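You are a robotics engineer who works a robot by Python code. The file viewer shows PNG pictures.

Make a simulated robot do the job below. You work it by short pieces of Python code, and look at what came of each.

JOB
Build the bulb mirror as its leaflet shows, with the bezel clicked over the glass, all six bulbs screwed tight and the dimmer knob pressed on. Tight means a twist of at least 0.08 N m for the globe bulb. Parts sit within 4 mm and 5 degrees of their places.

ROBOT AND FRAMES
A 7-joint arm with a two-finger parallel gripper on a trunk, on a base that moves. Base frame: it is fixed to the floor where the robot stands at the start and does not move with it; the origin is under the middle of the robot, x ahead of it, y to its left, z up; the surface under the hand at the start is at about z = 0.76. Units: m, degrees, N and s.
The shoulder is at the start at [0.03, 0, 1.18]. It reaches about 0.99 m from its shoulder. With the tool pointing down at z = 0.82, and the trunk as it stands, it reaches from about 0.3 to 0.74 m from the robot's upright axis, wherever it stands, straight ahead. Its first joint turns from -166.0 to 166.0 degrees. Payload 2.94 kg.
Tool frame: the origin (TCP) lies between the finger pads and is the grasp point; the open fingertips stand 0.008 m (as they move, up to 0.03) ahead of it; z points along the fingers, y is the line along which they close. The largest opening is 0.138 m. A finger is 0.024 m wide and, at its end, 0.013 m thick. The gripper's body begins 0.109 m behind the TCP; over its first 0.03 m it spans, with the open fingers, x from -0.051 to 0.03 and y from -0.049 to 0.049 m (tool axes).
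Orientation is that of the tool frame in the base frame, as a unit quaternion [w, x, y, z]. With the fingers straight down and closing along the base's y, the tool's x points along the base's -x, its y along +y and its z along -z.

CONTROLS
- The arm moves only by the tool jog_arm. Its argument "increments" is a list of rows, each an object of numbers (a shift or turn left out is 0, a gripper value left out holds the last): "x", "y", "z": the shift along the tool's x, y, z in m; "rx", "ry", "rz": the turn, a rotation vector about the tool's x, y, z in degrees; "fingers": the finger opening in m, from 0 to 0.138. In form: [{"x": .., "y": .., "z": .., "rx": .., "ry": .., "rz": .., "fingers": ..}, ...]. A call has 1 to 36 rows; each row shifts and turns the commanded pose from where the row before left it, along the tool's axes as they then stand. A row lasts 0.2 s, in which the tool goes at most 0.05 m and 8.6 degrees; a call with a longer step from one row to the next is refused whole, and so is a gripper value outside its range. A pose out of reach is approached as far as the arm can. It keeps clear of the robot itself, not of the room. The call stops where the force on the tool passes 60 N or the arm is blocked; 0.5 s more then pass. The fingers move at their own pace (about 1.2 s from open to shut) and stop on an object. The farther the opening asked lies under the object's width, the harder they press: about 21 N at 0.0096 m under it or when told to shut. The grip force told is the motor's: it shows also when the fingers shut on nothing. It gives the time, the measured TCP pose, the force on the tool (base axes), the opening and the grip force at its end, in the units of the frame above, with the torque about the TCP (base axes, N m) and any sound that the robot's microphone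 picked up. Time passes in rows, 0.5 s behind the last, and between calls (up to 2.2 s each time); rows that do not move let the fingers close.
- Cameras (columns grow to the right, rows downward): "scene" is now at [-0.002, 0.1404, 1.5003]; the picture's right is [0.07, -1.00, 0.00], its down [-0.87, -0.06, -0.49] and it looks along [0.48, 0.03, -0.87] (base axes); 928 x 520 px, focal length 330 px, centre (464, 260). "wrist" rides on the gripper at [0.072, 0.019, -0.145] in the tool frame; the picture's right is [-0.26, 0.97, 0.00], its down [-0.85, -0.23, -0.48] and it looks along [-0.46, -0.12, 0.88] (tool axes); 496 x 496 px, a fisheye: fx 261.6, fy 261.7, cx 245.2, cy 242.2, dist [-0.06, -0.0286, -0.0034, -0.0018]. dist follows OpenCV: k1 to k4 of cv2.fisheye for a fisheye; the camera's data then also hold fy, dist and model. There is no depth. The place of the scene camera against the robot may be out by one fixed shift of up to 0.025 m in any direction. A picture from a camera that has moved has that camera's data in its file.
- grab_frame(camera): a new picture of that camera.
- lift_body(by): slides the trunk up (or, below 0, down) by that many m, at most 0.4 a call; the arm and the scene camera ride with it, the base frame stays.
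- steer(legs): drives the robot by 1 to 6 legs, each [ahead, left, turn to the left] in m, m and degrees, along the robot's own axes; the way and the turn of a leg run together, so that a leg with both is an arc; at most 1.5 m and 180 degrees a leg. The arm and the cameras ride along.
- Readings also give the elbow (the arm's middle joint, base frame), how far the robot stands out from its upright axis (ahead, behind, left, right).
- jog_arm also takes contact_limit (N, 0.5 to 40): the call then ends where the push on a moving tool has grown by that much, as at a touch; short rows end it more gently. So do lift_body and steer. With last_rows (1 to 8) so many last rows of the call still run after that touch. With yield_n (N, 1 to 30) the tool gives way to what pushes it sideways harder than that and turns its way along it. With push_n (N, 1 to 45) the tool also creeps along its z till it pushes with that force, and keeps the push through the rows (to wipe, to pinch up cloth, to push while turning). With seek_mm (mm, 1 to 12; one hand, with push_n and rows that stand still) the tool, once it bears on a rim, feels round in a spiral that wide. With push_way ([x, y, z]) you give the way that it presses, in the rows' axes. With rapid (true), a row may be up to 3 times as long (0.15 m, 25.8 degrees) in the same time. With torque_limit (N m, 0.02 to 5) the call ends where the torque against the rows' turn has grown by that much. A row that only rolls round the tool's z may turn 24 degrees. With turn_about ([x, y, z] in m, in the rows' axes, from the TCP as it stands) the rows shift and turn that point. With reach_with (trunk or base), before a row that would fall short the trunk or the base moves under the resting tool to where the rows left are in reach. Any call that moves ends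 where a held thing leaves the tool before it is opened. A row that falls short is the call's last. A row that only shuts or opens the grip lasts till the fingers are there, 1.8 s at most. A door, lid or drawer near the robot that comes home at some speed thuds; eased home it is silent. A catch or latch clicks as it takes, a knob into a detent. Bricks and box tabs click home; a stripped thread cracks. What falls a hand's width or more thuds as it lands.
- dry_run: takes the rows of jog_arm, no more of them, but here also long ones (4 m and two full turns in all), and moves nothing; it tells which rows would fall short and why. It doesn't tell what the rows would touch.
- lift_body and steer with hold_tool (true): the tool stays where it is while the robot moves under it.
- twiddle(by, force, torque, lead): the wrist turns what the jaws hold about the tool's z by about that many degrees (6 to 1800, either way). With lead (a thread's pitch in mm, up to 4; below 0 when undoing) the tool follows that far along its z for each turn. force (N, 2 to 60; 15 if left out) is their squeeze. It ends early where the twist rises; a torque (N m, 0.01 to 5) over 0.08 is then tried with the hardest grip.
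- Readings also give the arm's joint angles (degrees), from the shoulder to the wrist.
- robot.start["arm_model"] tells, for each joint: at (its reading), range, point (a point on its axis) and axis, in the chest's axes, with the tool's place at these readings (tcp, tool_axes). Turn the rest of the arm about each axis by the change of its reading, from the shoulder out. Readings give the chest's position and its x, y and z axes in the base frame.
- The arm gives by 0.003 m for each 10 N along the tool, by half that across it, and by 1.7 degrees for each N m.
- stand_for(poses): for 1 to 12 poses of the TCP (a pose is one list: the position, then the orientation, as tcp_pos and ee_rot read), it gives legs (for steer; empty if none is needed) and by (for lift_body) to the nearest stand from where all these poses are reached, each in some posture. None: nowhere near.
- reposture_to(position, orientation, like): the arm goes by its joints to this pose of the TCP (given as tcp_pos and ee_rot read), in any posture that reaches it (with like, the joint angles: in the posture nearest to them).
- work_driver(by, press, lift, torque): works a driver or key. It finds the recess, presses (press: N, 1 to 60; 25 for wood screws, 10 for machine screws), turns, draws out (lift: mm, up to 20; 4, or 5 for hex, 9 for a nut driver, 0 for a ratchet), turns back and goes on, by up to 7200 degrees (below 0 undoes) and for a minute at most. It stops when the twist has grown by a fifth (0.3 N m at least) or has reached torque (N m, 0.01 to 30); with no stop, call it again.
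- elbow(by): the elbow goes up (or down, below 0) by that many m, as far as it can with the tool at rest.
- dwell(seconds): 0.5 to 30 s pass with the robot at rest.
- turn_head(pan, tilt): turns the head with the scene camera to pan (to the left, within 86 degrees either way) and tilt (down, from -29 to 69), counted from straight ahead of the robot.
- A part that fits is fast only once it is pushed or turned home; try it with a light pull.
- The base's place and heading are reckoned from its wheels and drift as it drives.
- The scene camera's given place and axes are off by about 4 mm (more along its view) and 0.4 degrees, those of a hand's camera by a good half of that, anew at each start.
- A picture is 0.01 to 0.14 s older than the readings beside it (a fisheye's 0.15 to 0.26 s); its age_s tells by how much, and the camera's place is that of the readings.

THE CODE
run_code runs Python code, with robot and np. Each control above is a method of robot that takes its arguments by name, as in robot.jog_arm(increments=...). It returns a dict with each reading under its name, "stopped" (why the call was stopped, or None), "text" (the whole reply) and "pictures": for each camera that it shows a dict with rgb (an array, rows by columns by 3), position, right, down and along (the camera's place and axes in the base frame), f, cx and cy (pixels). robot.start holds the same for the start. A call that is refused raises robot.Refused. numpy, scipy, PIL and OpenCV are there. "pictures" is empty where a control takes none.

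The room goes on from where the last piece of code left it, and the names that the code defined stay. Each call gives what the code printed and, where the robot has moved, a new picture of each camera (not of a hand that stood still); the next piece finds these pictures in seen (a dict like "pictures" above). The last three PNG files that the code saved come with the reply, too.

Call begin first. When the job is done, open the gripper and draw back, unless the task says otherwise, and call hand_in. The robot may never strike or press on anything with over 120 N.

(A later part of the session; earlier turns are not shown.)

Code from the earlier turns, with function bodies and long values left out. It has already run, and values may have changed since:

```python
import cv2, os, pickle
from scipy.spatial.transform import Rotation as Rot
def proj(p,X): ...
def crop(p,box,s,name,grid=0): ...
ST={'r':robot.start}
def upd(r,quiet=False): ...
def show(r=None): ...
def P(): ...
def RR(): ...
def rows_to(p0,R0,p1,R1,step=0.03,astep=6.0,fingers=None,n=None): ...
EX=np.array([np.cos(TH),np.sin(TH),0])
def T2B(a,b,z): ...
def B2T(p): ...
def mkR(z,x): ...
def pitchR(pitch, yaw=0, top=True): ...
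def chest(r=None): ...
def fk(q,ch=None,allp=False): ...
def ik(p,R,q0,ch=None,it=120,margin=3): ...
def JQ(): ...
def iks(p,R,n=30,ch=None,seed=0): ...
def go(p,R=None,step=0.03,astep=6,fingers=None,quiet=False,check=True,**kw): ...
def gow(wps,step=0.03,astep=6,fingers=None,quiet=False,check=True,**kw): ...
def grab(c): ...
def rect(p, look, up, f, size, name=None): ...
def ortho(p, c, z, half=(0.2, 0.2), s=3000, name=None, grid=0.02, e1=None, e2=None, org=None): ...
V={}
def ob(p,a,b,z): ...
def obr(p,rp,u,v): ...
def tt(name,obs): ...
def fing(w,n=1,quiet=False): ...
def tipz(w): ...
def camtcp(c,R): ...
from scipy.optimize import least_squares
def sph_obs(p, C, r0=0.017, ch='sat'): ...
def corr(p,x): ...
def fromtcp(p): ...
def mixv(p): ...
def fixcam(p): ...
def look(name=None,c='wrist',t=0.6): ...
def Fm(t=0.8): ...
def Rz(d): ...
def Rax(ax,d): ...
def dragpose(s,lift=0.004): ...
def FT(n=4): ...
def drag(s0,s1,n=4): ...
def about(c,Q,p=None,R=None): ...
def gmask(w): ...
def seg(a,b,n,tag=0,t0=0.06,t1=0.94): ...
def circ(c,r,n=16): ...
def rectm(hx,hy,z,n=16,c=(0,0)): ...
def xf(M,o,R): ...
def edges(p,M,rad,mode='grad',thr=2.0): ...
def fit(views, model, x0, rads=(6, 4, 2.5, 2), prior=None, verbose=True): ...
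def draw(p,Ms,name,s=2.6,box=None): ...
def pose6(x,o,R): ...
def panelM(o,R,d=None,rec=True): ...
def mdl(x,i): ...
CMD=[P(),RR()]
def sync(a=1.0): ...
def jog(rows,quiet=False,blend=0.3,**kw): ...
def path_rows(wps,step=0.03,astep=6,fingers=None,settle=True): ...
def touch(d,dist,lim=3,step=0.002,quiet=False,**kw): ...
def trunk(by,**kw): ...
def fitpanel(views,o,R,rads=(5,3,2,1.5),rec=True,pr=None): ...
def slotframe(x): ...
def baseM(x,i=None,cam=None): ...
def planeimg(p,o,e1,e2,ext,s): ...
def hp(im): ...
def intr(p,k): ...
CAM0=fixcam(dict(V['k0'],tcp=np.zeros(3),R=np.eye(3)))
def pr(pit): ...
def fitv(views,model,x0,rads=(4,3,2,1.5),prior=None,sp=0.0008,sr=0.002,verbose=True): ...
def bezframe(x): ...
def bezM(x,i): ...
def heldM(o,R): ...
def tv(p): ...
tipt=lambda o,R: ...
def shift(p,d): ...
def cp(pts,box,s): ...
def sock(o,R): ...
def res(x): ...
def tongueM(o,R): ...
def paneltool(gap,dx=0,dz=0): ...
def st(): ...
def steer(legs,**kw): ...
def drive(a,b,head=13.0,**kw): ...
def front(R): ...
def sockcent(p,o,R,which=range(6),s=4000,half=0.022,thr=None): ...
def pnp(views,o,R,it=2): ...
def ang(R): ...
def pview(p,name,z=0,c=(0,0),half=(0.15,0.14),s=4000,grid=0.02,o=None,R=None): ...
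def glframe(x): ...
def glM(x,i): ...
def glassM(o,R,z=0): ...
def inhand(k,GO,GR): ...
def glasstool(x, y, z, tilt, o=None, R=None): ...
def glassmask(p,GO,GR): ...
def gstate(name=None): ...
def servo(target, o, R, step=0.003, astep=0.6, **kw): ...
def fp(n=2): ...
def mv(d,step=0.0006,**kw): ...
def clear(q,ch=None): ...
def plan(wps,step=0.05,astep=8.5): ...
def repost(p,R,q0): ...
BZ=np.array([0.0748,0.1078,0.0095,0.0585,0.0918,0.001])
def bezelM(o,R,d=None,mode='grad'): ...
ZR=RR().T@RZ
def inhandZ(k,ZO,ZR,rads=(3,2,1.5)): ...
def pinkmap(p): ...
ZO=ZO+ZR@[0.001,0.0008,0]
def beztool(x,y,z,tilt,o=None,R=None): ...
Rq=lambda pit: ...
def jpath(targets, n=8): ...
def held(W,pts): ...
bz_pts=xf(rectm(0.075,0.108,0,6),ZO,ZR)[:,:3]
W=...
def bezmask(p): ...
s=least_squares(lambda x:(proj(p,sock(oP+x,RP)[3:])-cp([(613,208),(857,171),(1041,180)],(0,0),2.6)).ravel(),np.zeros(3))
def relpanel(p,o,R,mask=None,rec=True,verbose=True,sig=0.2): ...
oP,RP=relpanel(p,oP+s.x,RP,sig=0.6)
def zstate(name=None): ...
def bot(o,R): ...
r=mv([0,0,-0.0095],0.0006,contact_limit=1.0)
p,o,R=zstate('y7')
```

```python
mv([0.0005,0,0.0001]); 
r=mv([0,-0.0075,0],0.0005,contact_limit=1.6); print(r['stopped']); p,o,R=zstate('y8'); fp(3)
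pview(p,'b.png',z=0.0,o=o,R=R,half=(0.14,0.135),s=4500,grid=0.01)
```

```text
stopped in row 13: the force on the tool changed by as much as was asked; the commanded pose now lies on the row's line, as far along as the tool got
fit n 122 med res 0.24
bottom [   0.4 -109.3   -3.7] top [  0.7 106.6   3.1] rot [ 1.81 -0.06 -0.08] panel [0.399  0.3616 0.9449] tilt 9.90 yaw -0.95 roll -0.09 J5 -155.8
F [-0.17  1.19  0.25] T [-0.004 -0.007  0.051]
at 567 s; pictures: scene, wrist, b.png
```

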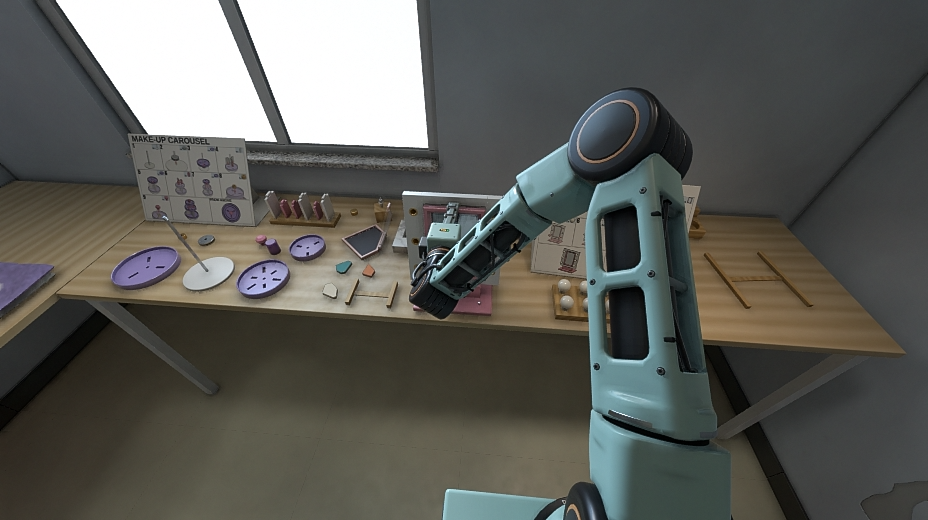

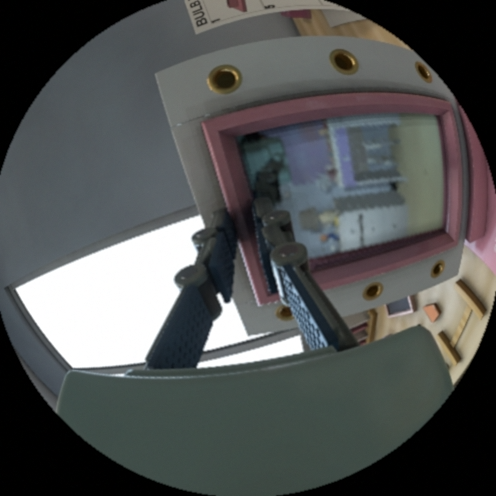

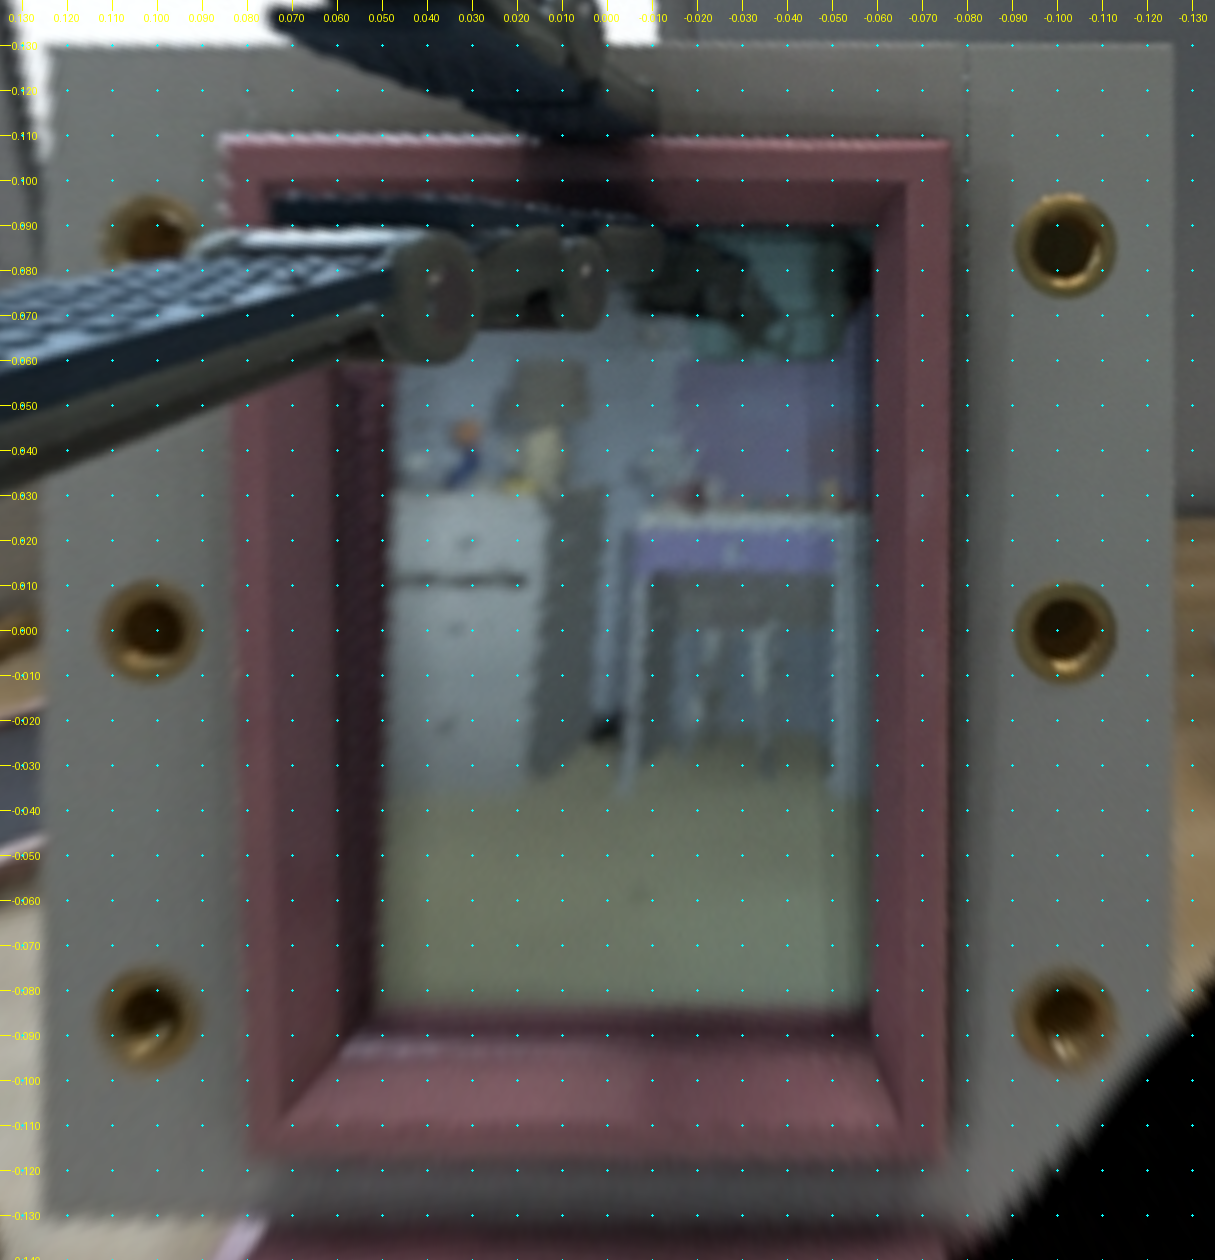

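```python
import inspect
p,o,R=zstate('z0')
from PIL import Image
Image.fromarray(p['rgb']).resize((992,992),Image.LANCZOS).save('w.png')
ps=look('s0','scene')
print(ST['r']['text'])
print(B2T(P()),RR().round(3),ZO,ZR)
Image.fromarray(ps['rgb']).resize((1856,1040),Image.LANCZOS).save('s.png')
```

```text
fit n 122 med res 0.25
bottom [   0.5 -109.3   -3.7] top [  0.7 106.5   3.1] rot [ 1.82 -0.03 -0.05] panel [0.399  0.3617 0.9449] tilt 9.91 yaw -0.99 roll -0.11 J5 -155.8
time: 568.6
tcp_pos: [0.2935, 0.4382, 1.0468]
ee_rot: [-0.509, 0.587, -0.478, 0.411]
force: [0.1, -0.1, 0.1]
mean force: [-0.07, 0.2, 0.21]
ft_torque: [-0.02, -0.03, 0.04]
grip_width: 0.016
grasp_force: 21.0
joint angles: [5.4, 55.4, 44.2, 122.2, -155.8, 85.6, 53.5]
elbow: [0.0592, 0.1655, 1.3645]
trunk travel left (down, up): [-0.398, 0.056]
robot x, y, heading: [-0.274, 0.1002, 12.3]
stands out: [0.66, 0.283, 0.283, 0.283]
chest position: [-0.2775, 0.0994, 1.1773]
chest axes: [[0.9778, 0.2095, 0.0001], [-0.2095, 0.9778, 0.0], [-0.0001, 0.0, 1.0]]
head pan, tilt: [4.9, 45.0]
[0.3846 0.3609 1.0468] [[ 0.206 -0.143  0.968]
 [-0.979 -0.026  0.204]
 [-0.004 -0.989 -0.145]] [0.0001 0.1002 0.0293] [[ 1.     -0.0016  0.0014]
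 [-0.0016 -1.      0.0043]
 [ 0.0014 -0.0043 -1.    ]]
at 569 s; pictures: scene, wrist, w.png, s.png
```

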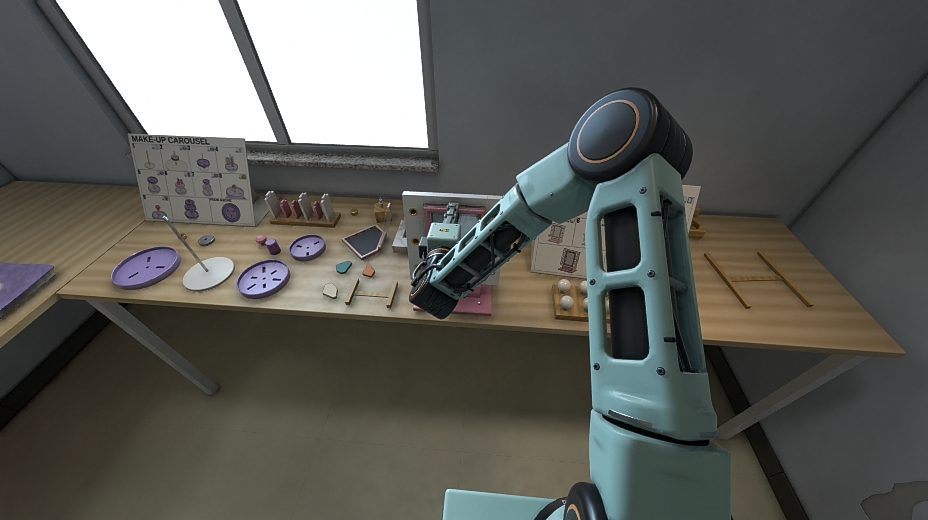

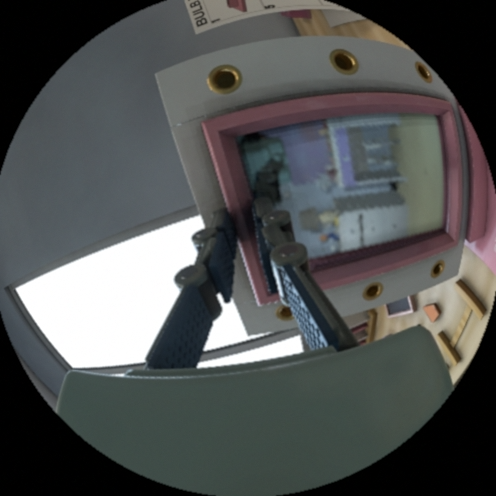

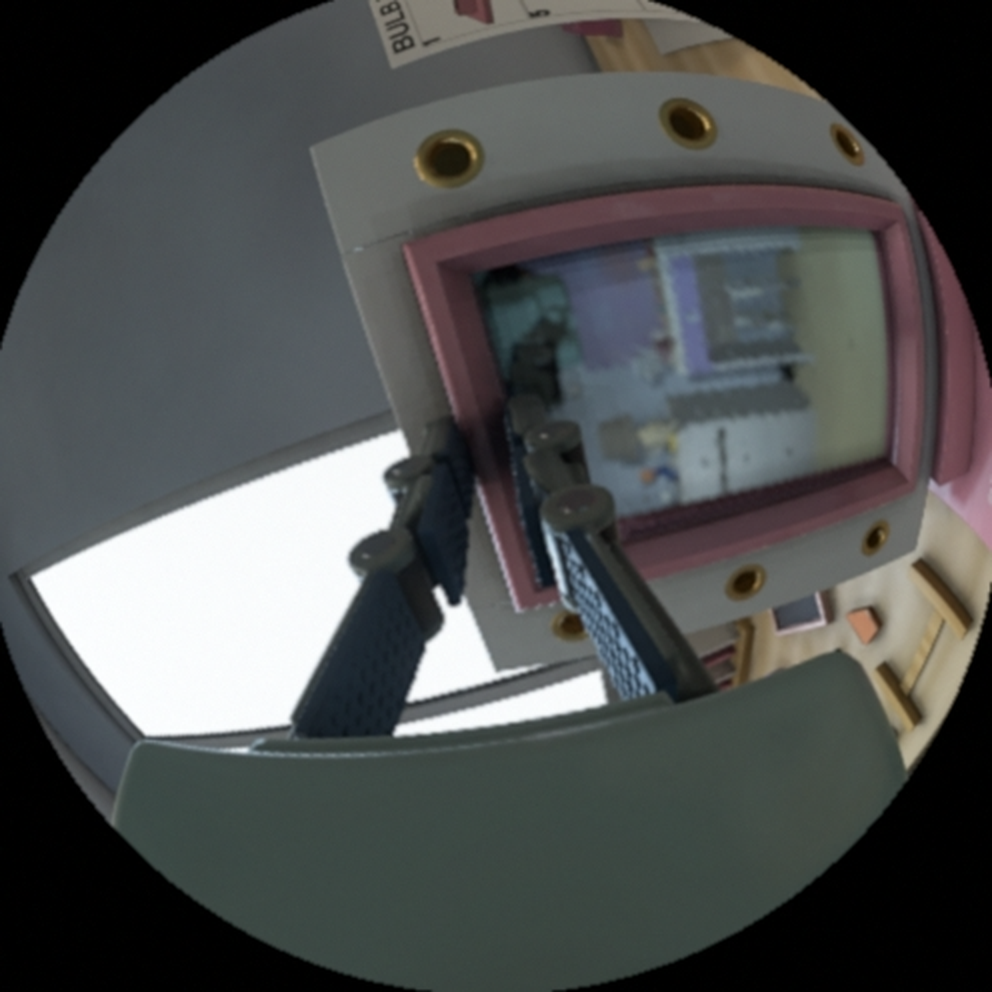

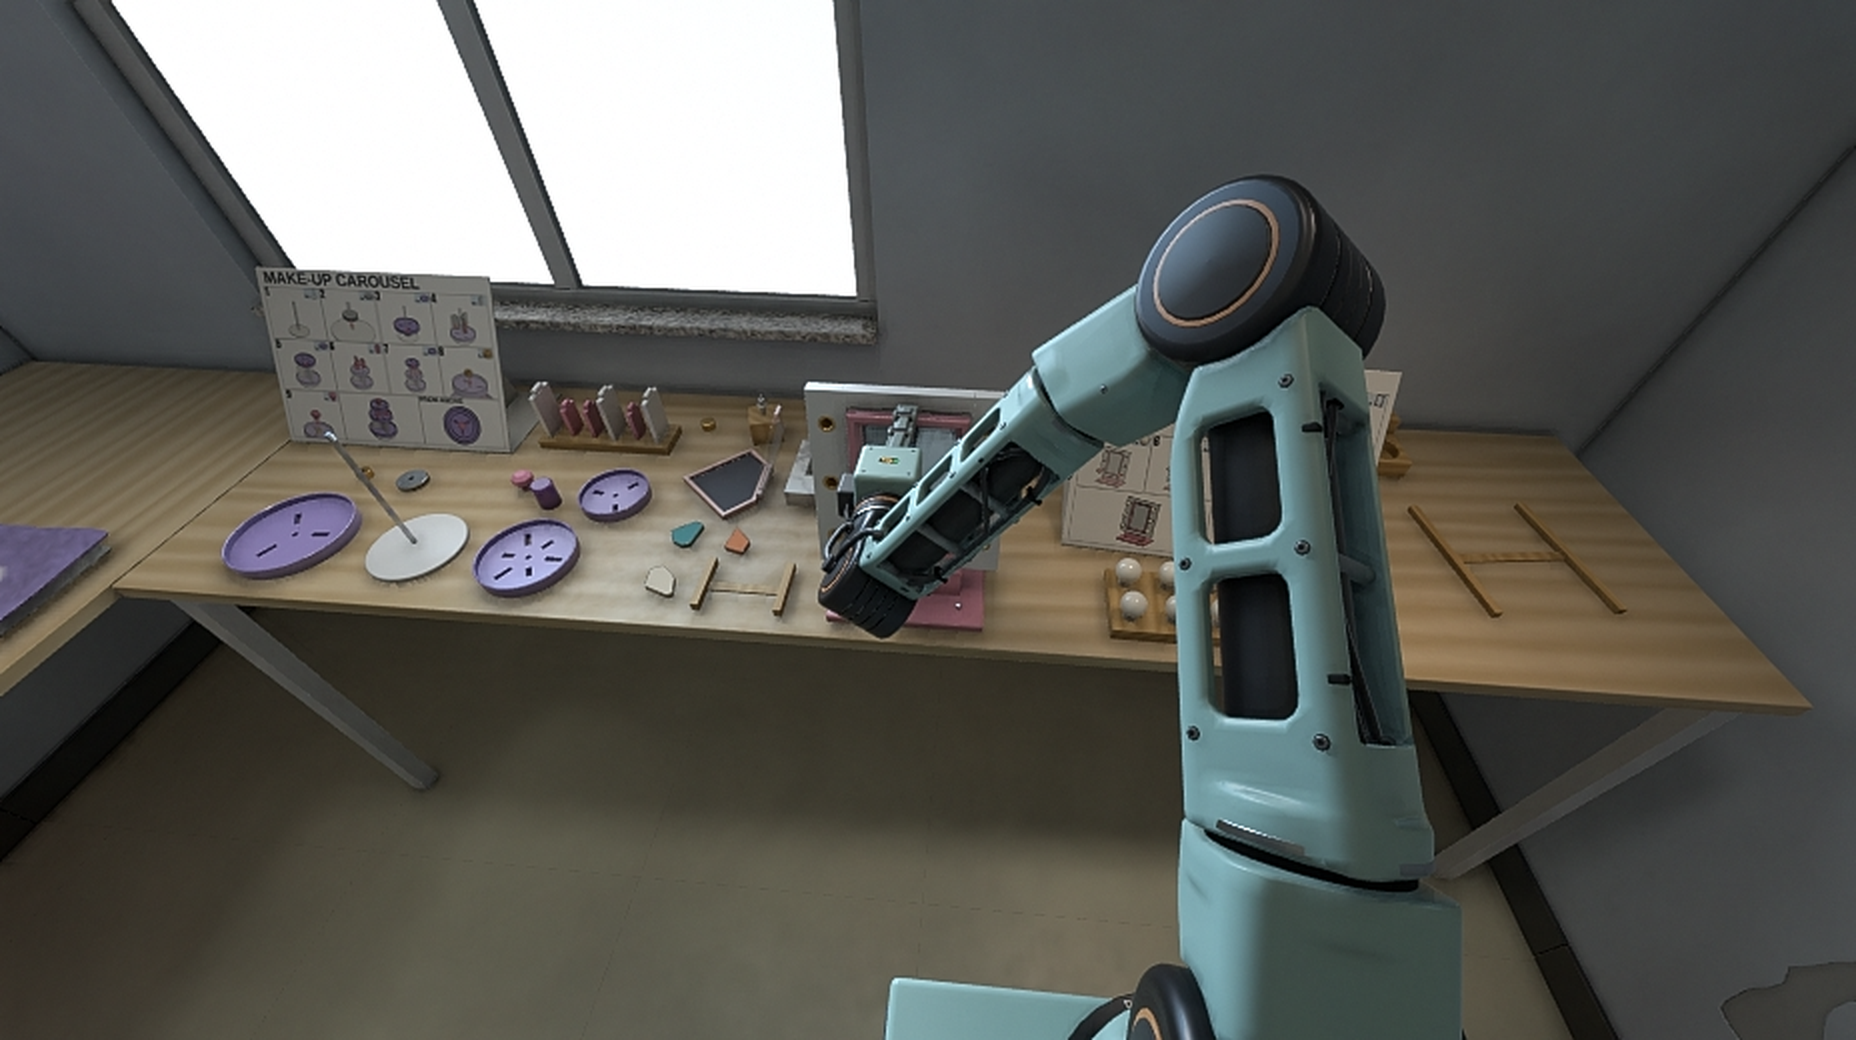

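```python
oP,RP=o,R
b=bot(oP,RP); print(b)
r=servo(beztool(0.0001,b[1],b[2],1.3),None,None,0.0007,0.2)
print(r['stopped']); fp()
p,o,R=zstate('z1')
for w in (0.012,0.016,0.019,0.023):
    r=jog([dict(fingers=w),dict()],True,blend=0); show(r)
p=look('z2'); Image.fromarray(p['rgb']).resize((992,992),Image.LANCZOS).save('w.png')
```

```text
[ 0.0005 -0.1093 -0.0037]
None
F [ 0.12  0.53 -0.1 ] T [-0.008  0.004  0.038]
fit n 121 med res 0.25
bottom [   0.  -109.4   -3.6] top [  0.  106.5   1.4] rot [ 1.34 -0.05  0.  ] panel [0.3996 0.3619 0.9453] tilt 9.90 yaw -0.95 roll -0.10 J5 -155.3
t 571.8 pos [0.2955, 0.4397, 1.0471] q [-0.506, 0.589, -0.479, 0.409] F [-0.4, 0.0, -0.4] T [0.0, -0.01, 0.03] w 0.016 gf 9.4 J [5.5, 55.1, 44.3, 121.9, -155.3, 84.8, 53.2]  
    mean force: [-0.11, -0.11, -0.47] | joints allow a turn about the tool's z of: [130.0, -330.0]
t 572.7 pos [0.2956, 0.4396, 1.0472] q [-0.506, 0.589, -0.479, 0.409] F [0.8, -0.2, -0.8] T [-0.01, -0.02, 0.0] w 0.016 gf 0.0 J [5.5, 55.1, 44.3, 121.9, -155.3, 84.8, 53.2]  
    mean force: [0.05, 0.09, -0.17] | joints allow a turn about the tool's z of: [130.0, -330.0]
t 573.3 pos [0.2956, 0.4396, 1.0471] q [-0.506, 0.589, -0.479, 0.409] F [0.2, -0.2, -0.5] T [0.01, -0.02, -0.04] w 0.0186 gf 0.1 J [5.5, 55.1, 44.3, 121.9, -155.3, 84.8, 53.2]  
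    mean force: [-0.03, 0.26, 0.21] | joints allow a turn about the tool's z of: [130.0, -330.0]
t 574.1 pos [0.2956, 0.4396, 1.0472] q [-0.506, 0.589, -0.479, 0.409] F [0.2, 0.2, -0.5] T [0.02, -0.01, -0.02] w 0.0229 gf 0.1 J [5.5, 55.1, 44.3, 121.9, -155.3, 84.8, 53.2]  
    mean force: [0.0, -0.15, 0.23] | joints allow a turn about the tool's z of: [130.0, -330.0]
at 575 s; pictures: scene, wrist, w.png
```

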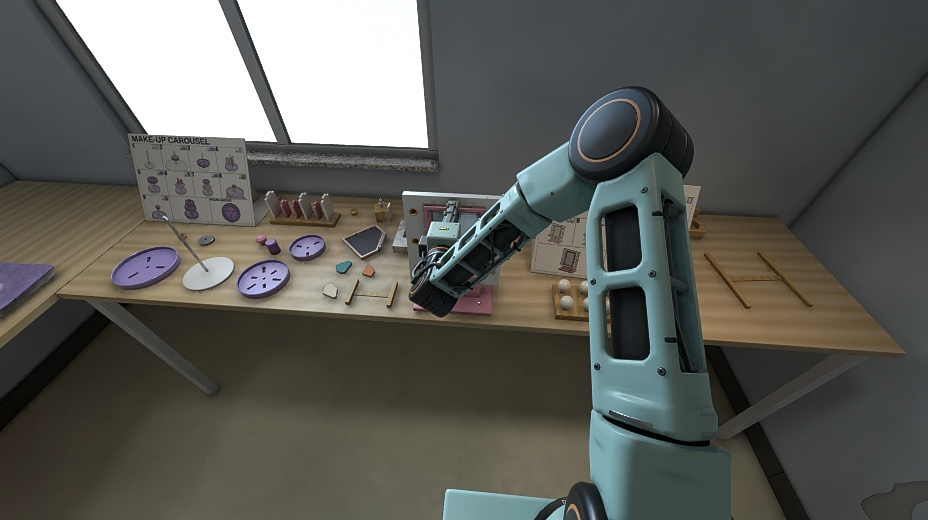

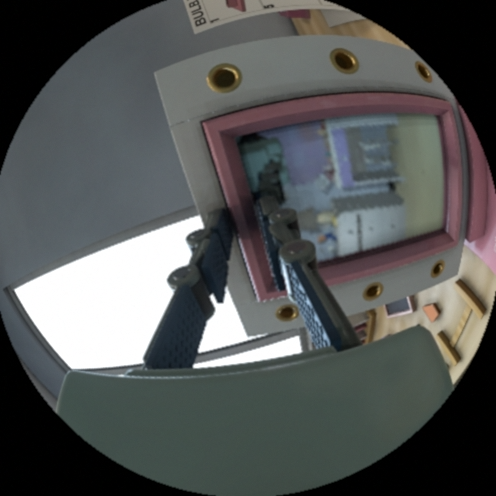

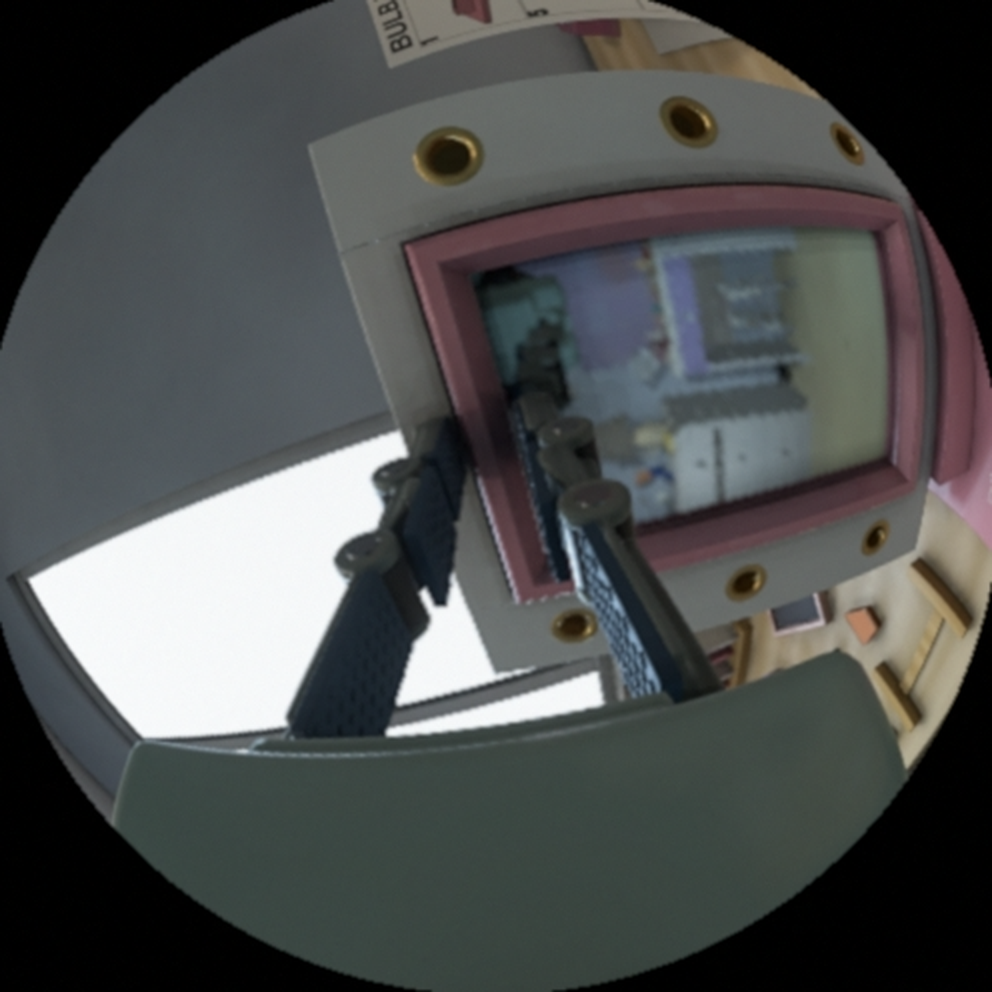

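```python
r=mv([0,0,0.012],0.003); r=mv([0,0,0.03],0.01)
p=look('z3')
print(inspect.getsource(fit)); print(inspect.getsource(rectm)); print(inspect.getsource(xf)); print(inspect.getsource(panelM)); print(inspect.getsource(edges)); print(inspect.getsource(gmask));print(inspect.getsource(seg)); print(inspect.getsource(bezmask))
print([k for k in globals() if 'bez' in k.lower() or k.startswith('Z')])
pview(p,'a.png',0,(0,0),(0.14,0.14),4000)
pview(p,'b.png',0.008,(0,0),(0.14,0.14),4000)
```

```text
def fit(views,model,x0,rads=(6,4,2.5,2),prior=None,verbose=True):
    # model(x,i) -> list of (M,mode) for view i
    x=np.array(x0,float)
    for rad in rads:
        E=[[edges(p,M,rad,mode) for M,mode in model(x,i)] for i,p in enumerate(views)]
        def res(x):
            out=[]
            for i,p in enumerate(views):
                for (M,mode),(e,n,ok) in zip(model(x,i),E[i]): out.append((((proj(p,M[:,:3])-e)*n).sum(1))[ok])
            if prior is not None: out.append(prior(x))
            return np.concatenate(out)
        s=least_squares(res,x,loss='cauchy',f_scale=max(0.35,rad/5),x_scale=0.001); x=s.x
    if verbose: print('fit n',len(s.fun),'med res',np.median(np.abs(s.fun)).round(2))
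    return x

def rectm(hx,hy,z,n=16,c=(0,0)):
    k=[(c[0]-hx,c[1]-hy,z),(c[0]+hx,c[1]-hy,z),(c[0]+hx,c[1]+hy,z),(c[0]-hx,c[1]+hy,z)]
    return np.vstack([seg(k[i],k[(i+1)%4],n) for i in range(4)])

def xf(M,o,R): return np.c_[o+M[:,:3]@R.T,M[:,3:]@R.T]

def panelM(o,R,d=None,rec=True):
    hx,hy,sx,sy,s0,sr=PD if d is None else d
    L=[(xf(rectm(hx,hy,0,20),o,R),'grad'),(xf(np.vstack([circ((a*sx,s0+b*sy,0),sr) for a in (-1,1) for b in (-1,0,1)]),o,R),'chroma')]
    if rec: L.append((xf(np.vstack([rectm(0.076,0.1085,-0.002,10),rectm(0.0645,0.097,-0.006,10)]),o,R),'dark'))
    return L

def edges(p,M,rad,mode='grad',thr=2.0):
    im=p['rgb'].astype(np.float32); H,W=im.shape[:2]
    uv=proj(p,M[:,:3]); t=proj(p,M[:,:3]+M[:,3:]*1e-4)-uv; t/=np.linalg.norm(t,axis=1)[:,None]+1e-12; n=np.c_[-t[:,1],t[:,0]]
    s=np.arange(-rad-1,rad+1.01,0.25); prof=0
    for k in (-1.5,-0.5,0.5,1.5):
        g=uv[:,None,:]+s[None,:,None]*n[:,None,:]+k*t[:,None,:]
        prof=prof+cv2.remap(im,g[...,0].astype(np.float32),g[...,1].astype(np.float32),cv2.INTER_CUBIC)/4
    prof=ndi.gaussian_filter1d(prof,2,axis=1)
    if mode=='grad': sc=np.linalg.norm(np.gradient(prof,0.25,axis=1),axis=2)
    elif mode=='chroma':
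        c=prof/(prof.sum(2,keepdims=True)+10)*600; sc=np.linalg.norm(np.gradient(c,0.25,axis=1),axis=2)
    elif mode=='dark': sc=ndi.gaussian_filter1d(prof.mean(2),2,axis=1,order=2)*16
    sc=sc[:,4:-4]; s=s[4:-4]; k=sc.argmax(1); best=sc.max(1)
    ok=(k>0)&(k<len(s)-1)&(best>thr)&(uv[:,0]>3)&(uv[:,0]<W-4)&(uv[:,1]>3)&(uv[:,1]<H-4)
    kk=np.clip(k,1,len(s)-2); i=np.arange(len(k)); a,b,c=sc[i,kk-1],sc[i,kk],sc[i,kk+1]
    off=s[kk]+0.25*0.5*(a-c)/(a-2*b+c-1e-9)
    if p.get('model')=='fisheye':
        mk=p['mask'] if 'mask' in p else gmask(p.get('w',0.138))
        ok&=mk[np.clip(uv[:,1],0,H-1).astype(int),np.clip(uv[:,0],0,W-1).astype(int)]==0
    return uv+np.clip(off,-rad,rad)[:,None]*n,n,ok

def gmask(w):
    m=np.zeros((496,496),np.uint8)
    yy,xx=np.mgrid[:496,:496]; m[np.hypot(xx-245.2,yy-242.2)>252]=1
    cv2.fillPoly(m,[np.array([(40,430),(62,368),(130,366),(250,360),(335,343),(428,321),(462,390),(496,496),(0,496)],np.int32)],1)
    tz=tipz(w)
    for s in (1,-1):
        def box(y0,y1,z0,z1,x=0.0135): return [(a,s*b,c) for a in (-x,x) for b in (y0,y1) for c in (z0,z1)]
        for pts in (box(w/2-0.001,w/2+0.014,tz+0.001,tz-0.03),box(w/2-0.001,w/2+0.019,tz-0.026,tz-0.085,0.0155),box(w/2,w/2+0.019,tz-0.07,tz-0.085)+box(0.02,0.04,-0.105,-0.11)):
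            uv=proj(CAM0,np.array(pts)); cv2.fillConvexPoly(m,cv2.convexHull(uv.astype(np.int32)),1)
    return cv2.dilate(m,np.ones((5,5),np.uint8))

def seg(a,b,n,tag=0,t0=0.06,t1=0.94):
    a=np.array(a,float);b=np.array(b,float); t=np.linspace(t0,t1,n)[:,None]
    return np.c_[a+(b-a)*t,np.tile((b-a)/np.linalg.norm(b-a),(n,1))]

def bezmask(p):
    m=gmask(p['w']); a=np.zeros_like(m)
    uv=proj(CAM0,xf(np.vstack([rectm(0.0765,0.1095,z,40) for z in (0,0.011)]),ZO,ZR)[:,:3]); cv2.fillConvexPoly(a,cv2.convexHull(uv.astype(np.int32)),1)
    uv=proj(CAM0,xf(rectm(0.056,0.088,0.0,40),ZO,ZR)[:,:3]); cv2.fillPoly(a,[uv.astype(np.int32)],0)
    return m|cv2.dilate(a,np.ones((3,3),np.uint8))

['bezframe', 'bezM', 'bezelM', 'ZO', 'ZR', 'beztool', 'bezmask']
at 578 s; pictures: scene, wrist, a.png, b.png
```

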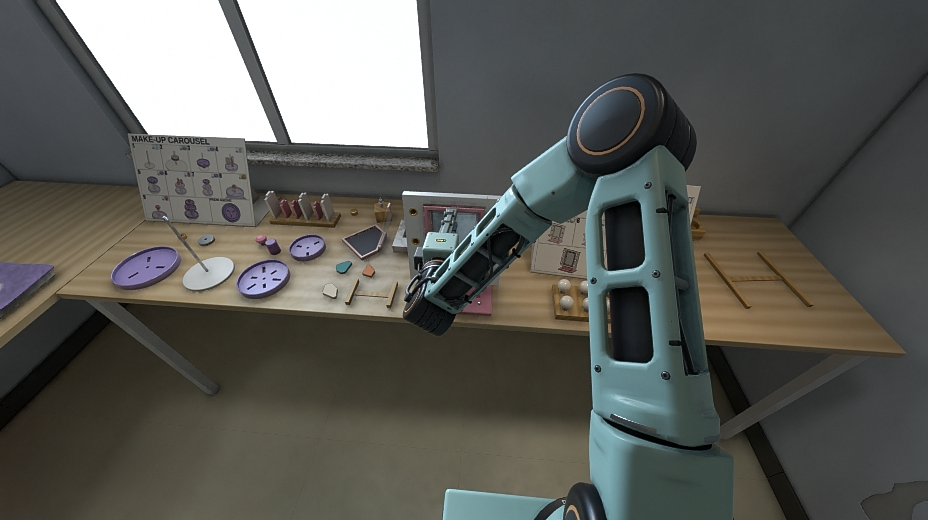

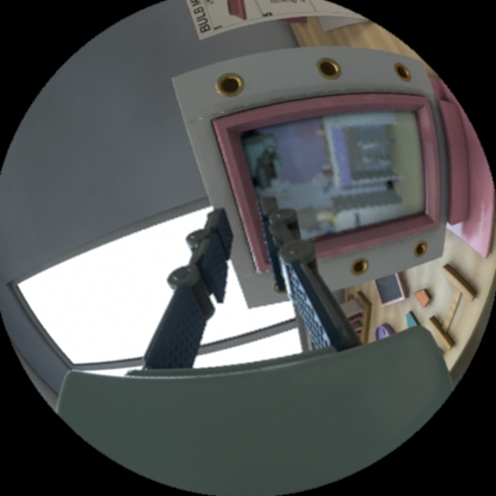

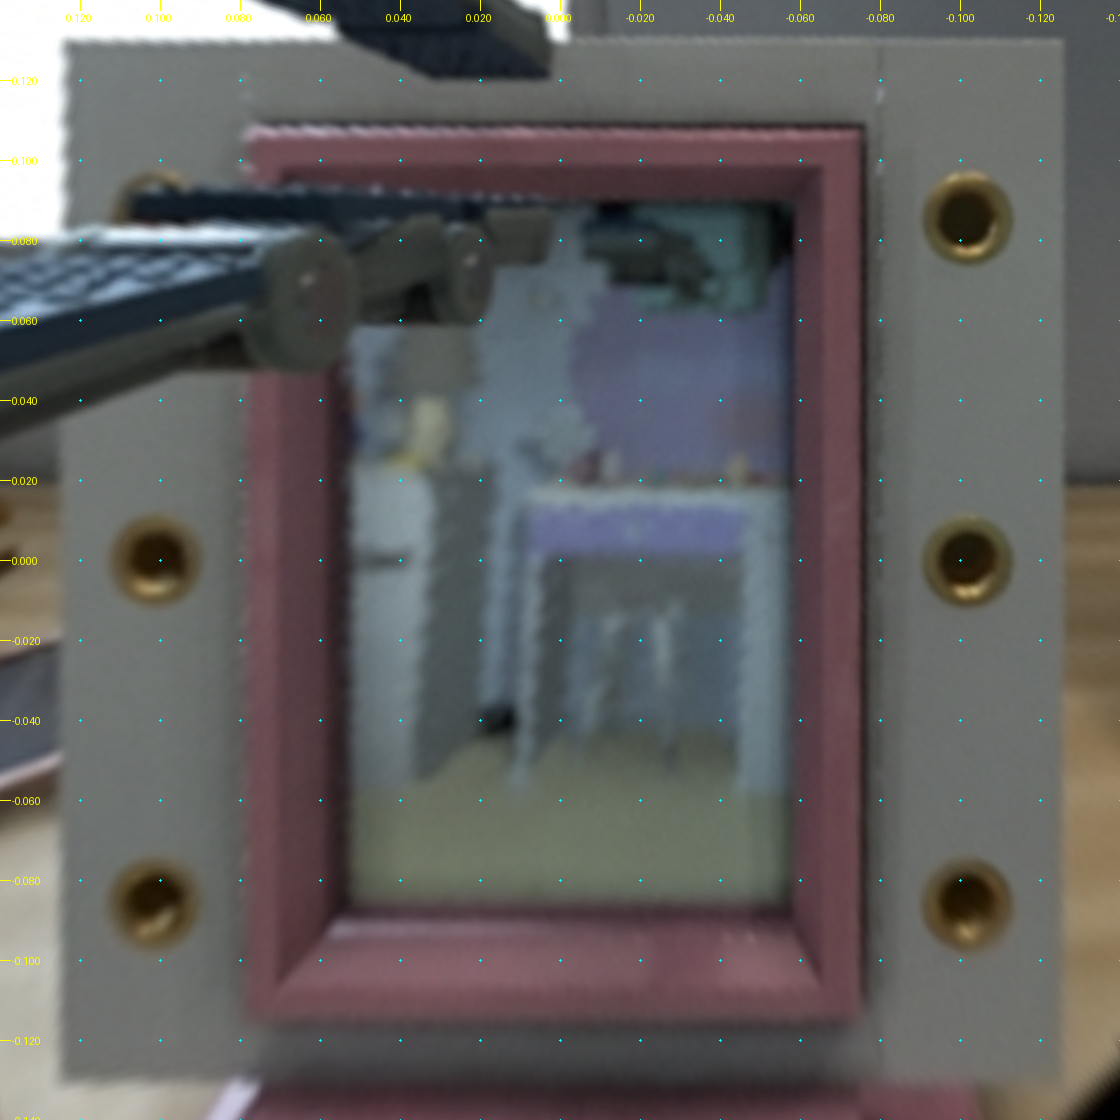

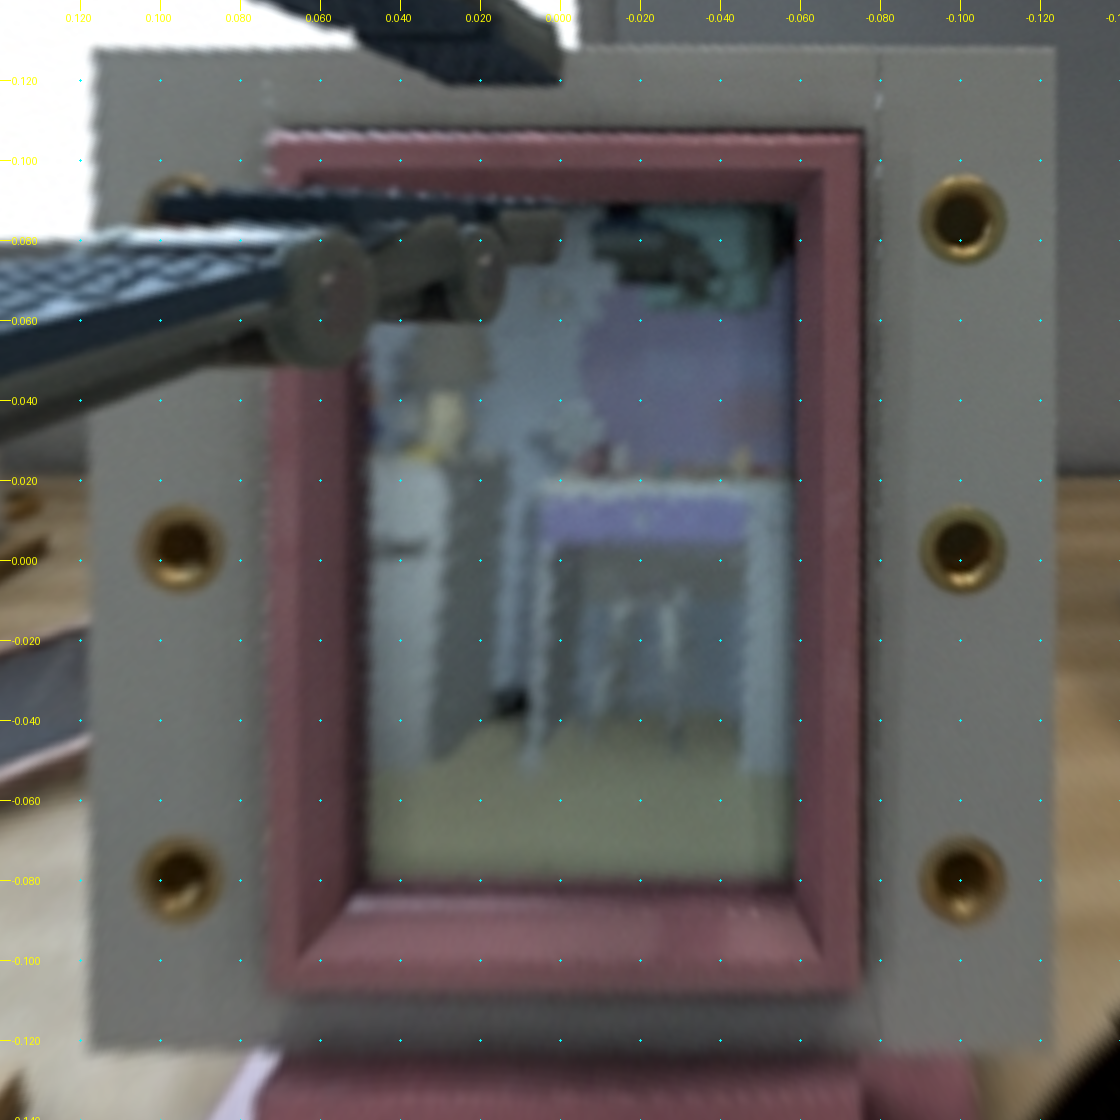

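```python
print(BZ)
def bezfit(p,name=None):
    p.pop('mask',None)
    o,R=relpanel(p,oP,RP,None,rec=False,sig=0.15)
    def md(x,i):
        Rg=R@Rot.from_rotvec(x[3:6]*5).as_matrix(); og=o+R@x[:3]
        return [(xf(rectm(0.0657,0.0995,0.0115,20),og,Rg),'grad'),(xf(rectm(0.075,0.108,0.0075,20),og,Rg),'chroma')]
    x=fit([p],md,[0,-0.001,-0.004,0,0,0],(2.5,2,1.5,1.2))
    print('panel',B2T(o),ang(R),'bezel',(x[:3]*1000).round(1),np.degrees(x[3:]*5).round(2))
    if name: draw(p,md(x,0),name,3,(140,20,480,330))
    return o,R,x
o,R,x=bezfit(V['z3'],'a.png')
for sg in (1,-1):
    Rt=mkR(-RP[:,1],sg*RP[:,0]); pt=oP+RP@[0,0.131+0.08,-0.006]
    print(sg,[ (round(a[0]),a[1],a[2]) for a in iks(pt,Rt,12)[:4]])
```

```text
[0.0748 0.1078 0.0095 0.0585 0.0918 0.001 ]
fit n 136 med res 0.28
fit n 96 med res 0.18
panel [0.3997 0.3615 0.9448] tilt 9.90 yaw -1.02 roll -0.15 bezel [ 0.2 -1.5 -2.6] [ 0.57  0.59 -0.29]
1 []
-1 []
at 578 s; pictures: a.png
```

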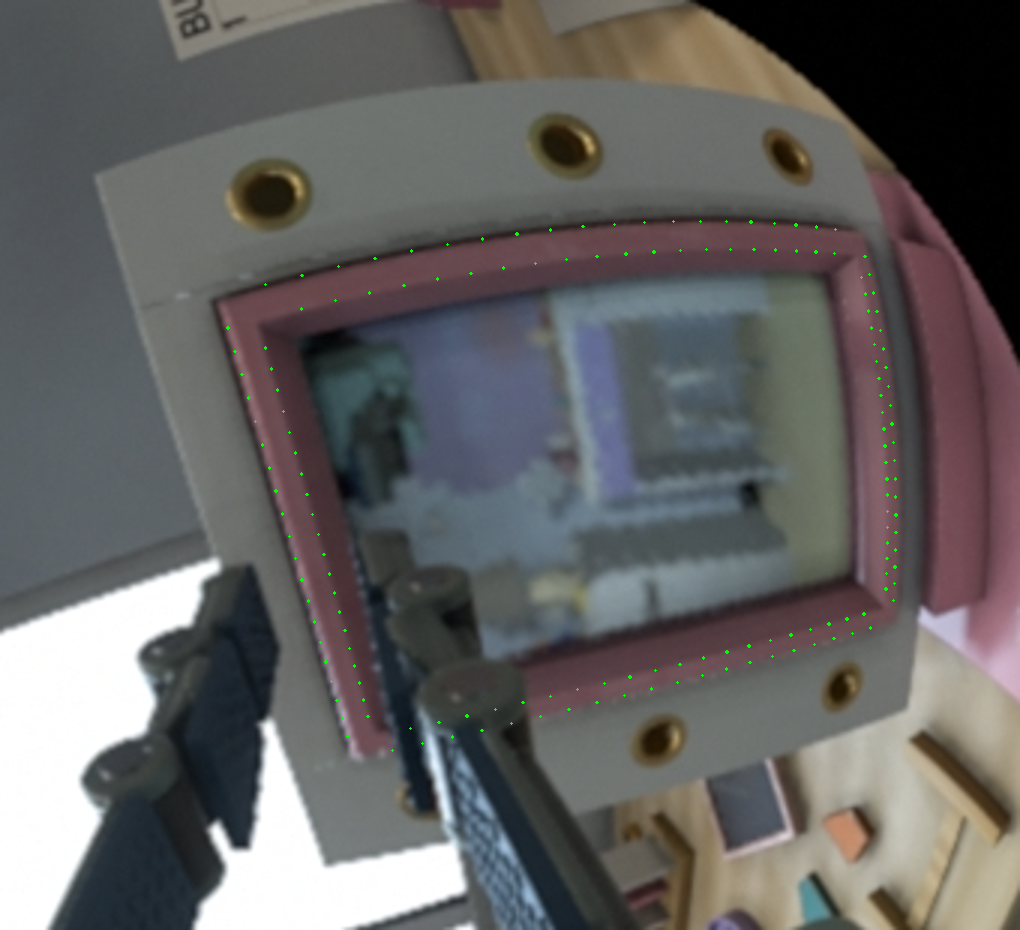

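```python
oP,RP=o,R
def jsim(q0,q1,n=12):
    for t in np.linspace(0,1,n+1):
        q=q0+(q1-q0)*t; p,R=fk(q); tip=p+R[:,2]*0.03
        L=(tip-oP)@RP-[0,0,-0.01]; d=np.linalg.norm(np.maximum(np.abs(L)-[0.126,0.131,0.01],0))
        print(q.round(0),B2T(p).round(2),'tip-panel',d.round(3),clear(q))
pa=T2B(0.27,0.12,1.10)
plan([(P()+RP[:,2]*0.04,None),(pa,None)])
qa,e=ik(pa,RR(),JQ()); print(qa.round(0),e)
Rt=pitchR(35,0,False)
for q0 in ([-16,41,23,130,36,-81,0],[0,30,0,120,0,-50,-90],[0,30,0,120,0,-50,90]):
    for top in (False,True):
        qb,e=ik(pa,pitchR(35,0,top),q0); print(top,qb.round(0),e)
```

```text
[   4.   52.   48.  135. -150.   95.   57.] 0.0001 elb [0.08 0.16 1.38] wr [0.04 0.37 1.1 ] {'upper': 0.401, 'fore': 0.335, 'wrist': 0.163, 'cam': 0.238}
[ -62.   92.  -68.  144. -161.   84.  169.] 0.0691 elb [-0.01  0.46  1.15] wr [0.04 0.12 1.07] {'upper': 0.38, 'fore': 0.318, 'wrist': 0.15, 'cam': 0.24}
would fall short: row 3, 4, 5, 6 (row 3: joint 4 at its end (1 is at the shoulder); short by 0.06 m and 0.0 degrees; the last pose is in reach with the trunk moved by -0.2 m; with reach_with the robot looks for a place from which the rows are in reach)
[  84.  115.   96.  144. -161.   63.  -34.] 0.06354641868379596
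False [ 20.   3.  13. 144. -17. -22.  10.] 0.004810347474115349
True [ 78.  11.  74. 144.   5. -21. 164.] 0.004824452085221771
False [ 25.   3.  18. 144. -16. -22.   9.] 0.00481127407783569
True [ -10.    3.  -18.  144.  -20.  -23. -165.] 0.004809873307925605
False [-10.   3. -18. 144. -20. -23.  15.] 0.004809873307925617
True [ 75.   9.  70. 144.   1. -21. 169.] 0.004823987382796989
at 578 s; pictures: scene, wrist
```

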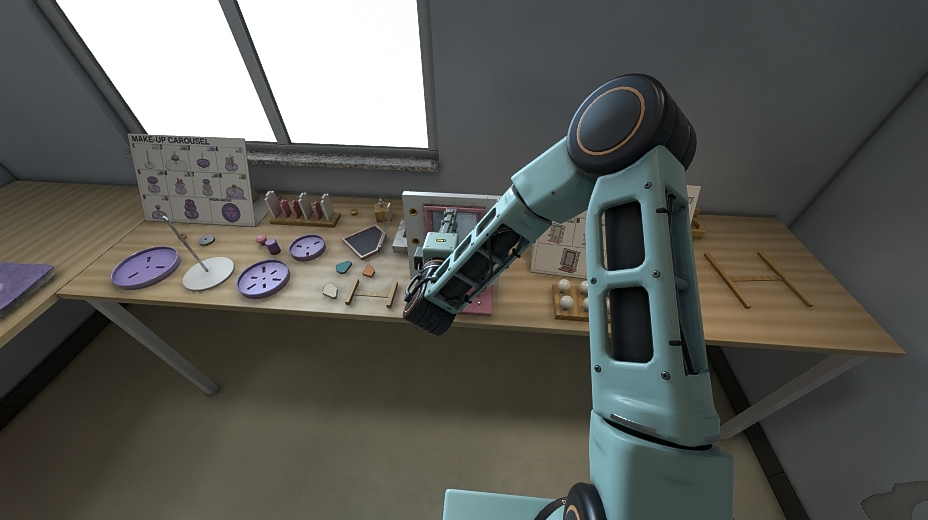

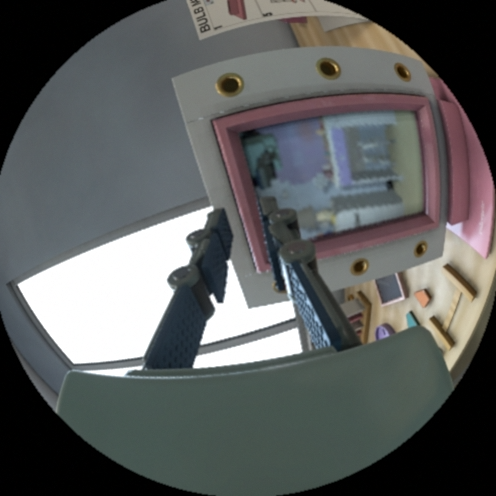

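```python
r=mv([0,0,0.035],0.012)
q0=JQ(); q1=np.array([-10,35,20,125,-150,12,57.])
jsim(q0,q1,8)
p1,R1=fk(q1)
q2=np.array([-10,35,20,125,30,-12,57-180.]); print(fk(q2)[0]-p1)
Rf=front(RP); pf=oP+RP@[0,0,0.10]
for R_ in (Rf,Rf@Rz(180)):
    q3,e=ik(pf,R_,[-16,41,23,130,36,-81,0]); print(q3.round(0),e)
```

```text
[   4.   52.   48.  134. -150.   95.   56.] [0.31 0.36 1.06] tip-panel 0.077 {'upper': 0.4, 'fore': 0.329, 'wrist': 0.157, 'cam': 0.232}
[   2.   50.   45.  133. -150.   84.   56.] [0.32 0.38 1.03] tip-panel 0.069 {'upper': 0.41, 'fore': 0.319, 'wrist': 0.148, 'cam': 0.219}
[   1.   48.   41.  132. -150.   74.   56.] [0.32 0.39 1.01] tip-panel 0.065 {'upper': 0.421, 'fore': 0.309, 'wrist': 0.141, 'cam': 0.208}
[  -1.   46.   38.  130. -150.   64.   57.] [0.31 0.4  0.98] tip-panel 0.065 {'upper': 0.432, 'fore': 0.298, 'wrist': 0.137, 'cam': 0.199}
[  -3.   43.   34.  129. -150.   53.   57.] [0.31 0.41 0.96] tip-panel 0.07 {'upper': 0.444, 'fore': 0.288, 'wrist': 0.134, 'cam': 0.192}
[  -5.   41.   31.  128. -150.   43.   57.] [0.3  0.41 0.94] tip-panel 0.078 {'upper': 0.457, 'fore': 0.278, 'wrist': 0.134, 'cam': 0.187}
[  -6.   39.   27.  127. -150.   33.   57.] [0.28 0.41 0.93] tip-panel 0.091 {'upper': 0.469, 'fore': 0.269, 'wrist': 0.136, 'cam': 0.184}
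[  -8.   37.   24.  126. -150.   22.   57.] [0.27 0.41 0.92] tip-panel 0.106 {'upper': 0.482, 'fore': 0.26, 'wrist': 0.14, 'cam': 0.182}
[ -10.   35.   20.  125. -150.   12.   57.] [0.25 0.41 0.92] tip-panel 0.125 {'upper': 0.494, 'fore': 0.252, 'wrist': 0.147, 'cam': 0.183}
[-0.0003 -0.0001 -0.0001]
[-24.  56.  17. 129.  35. -91.  -9.] 1.4873818895891257e-05
[  12.   80.   53.  129.    8. -107.  132.] 7.324544232474037e-05
at 579 s; pictures: scene, wrist
```

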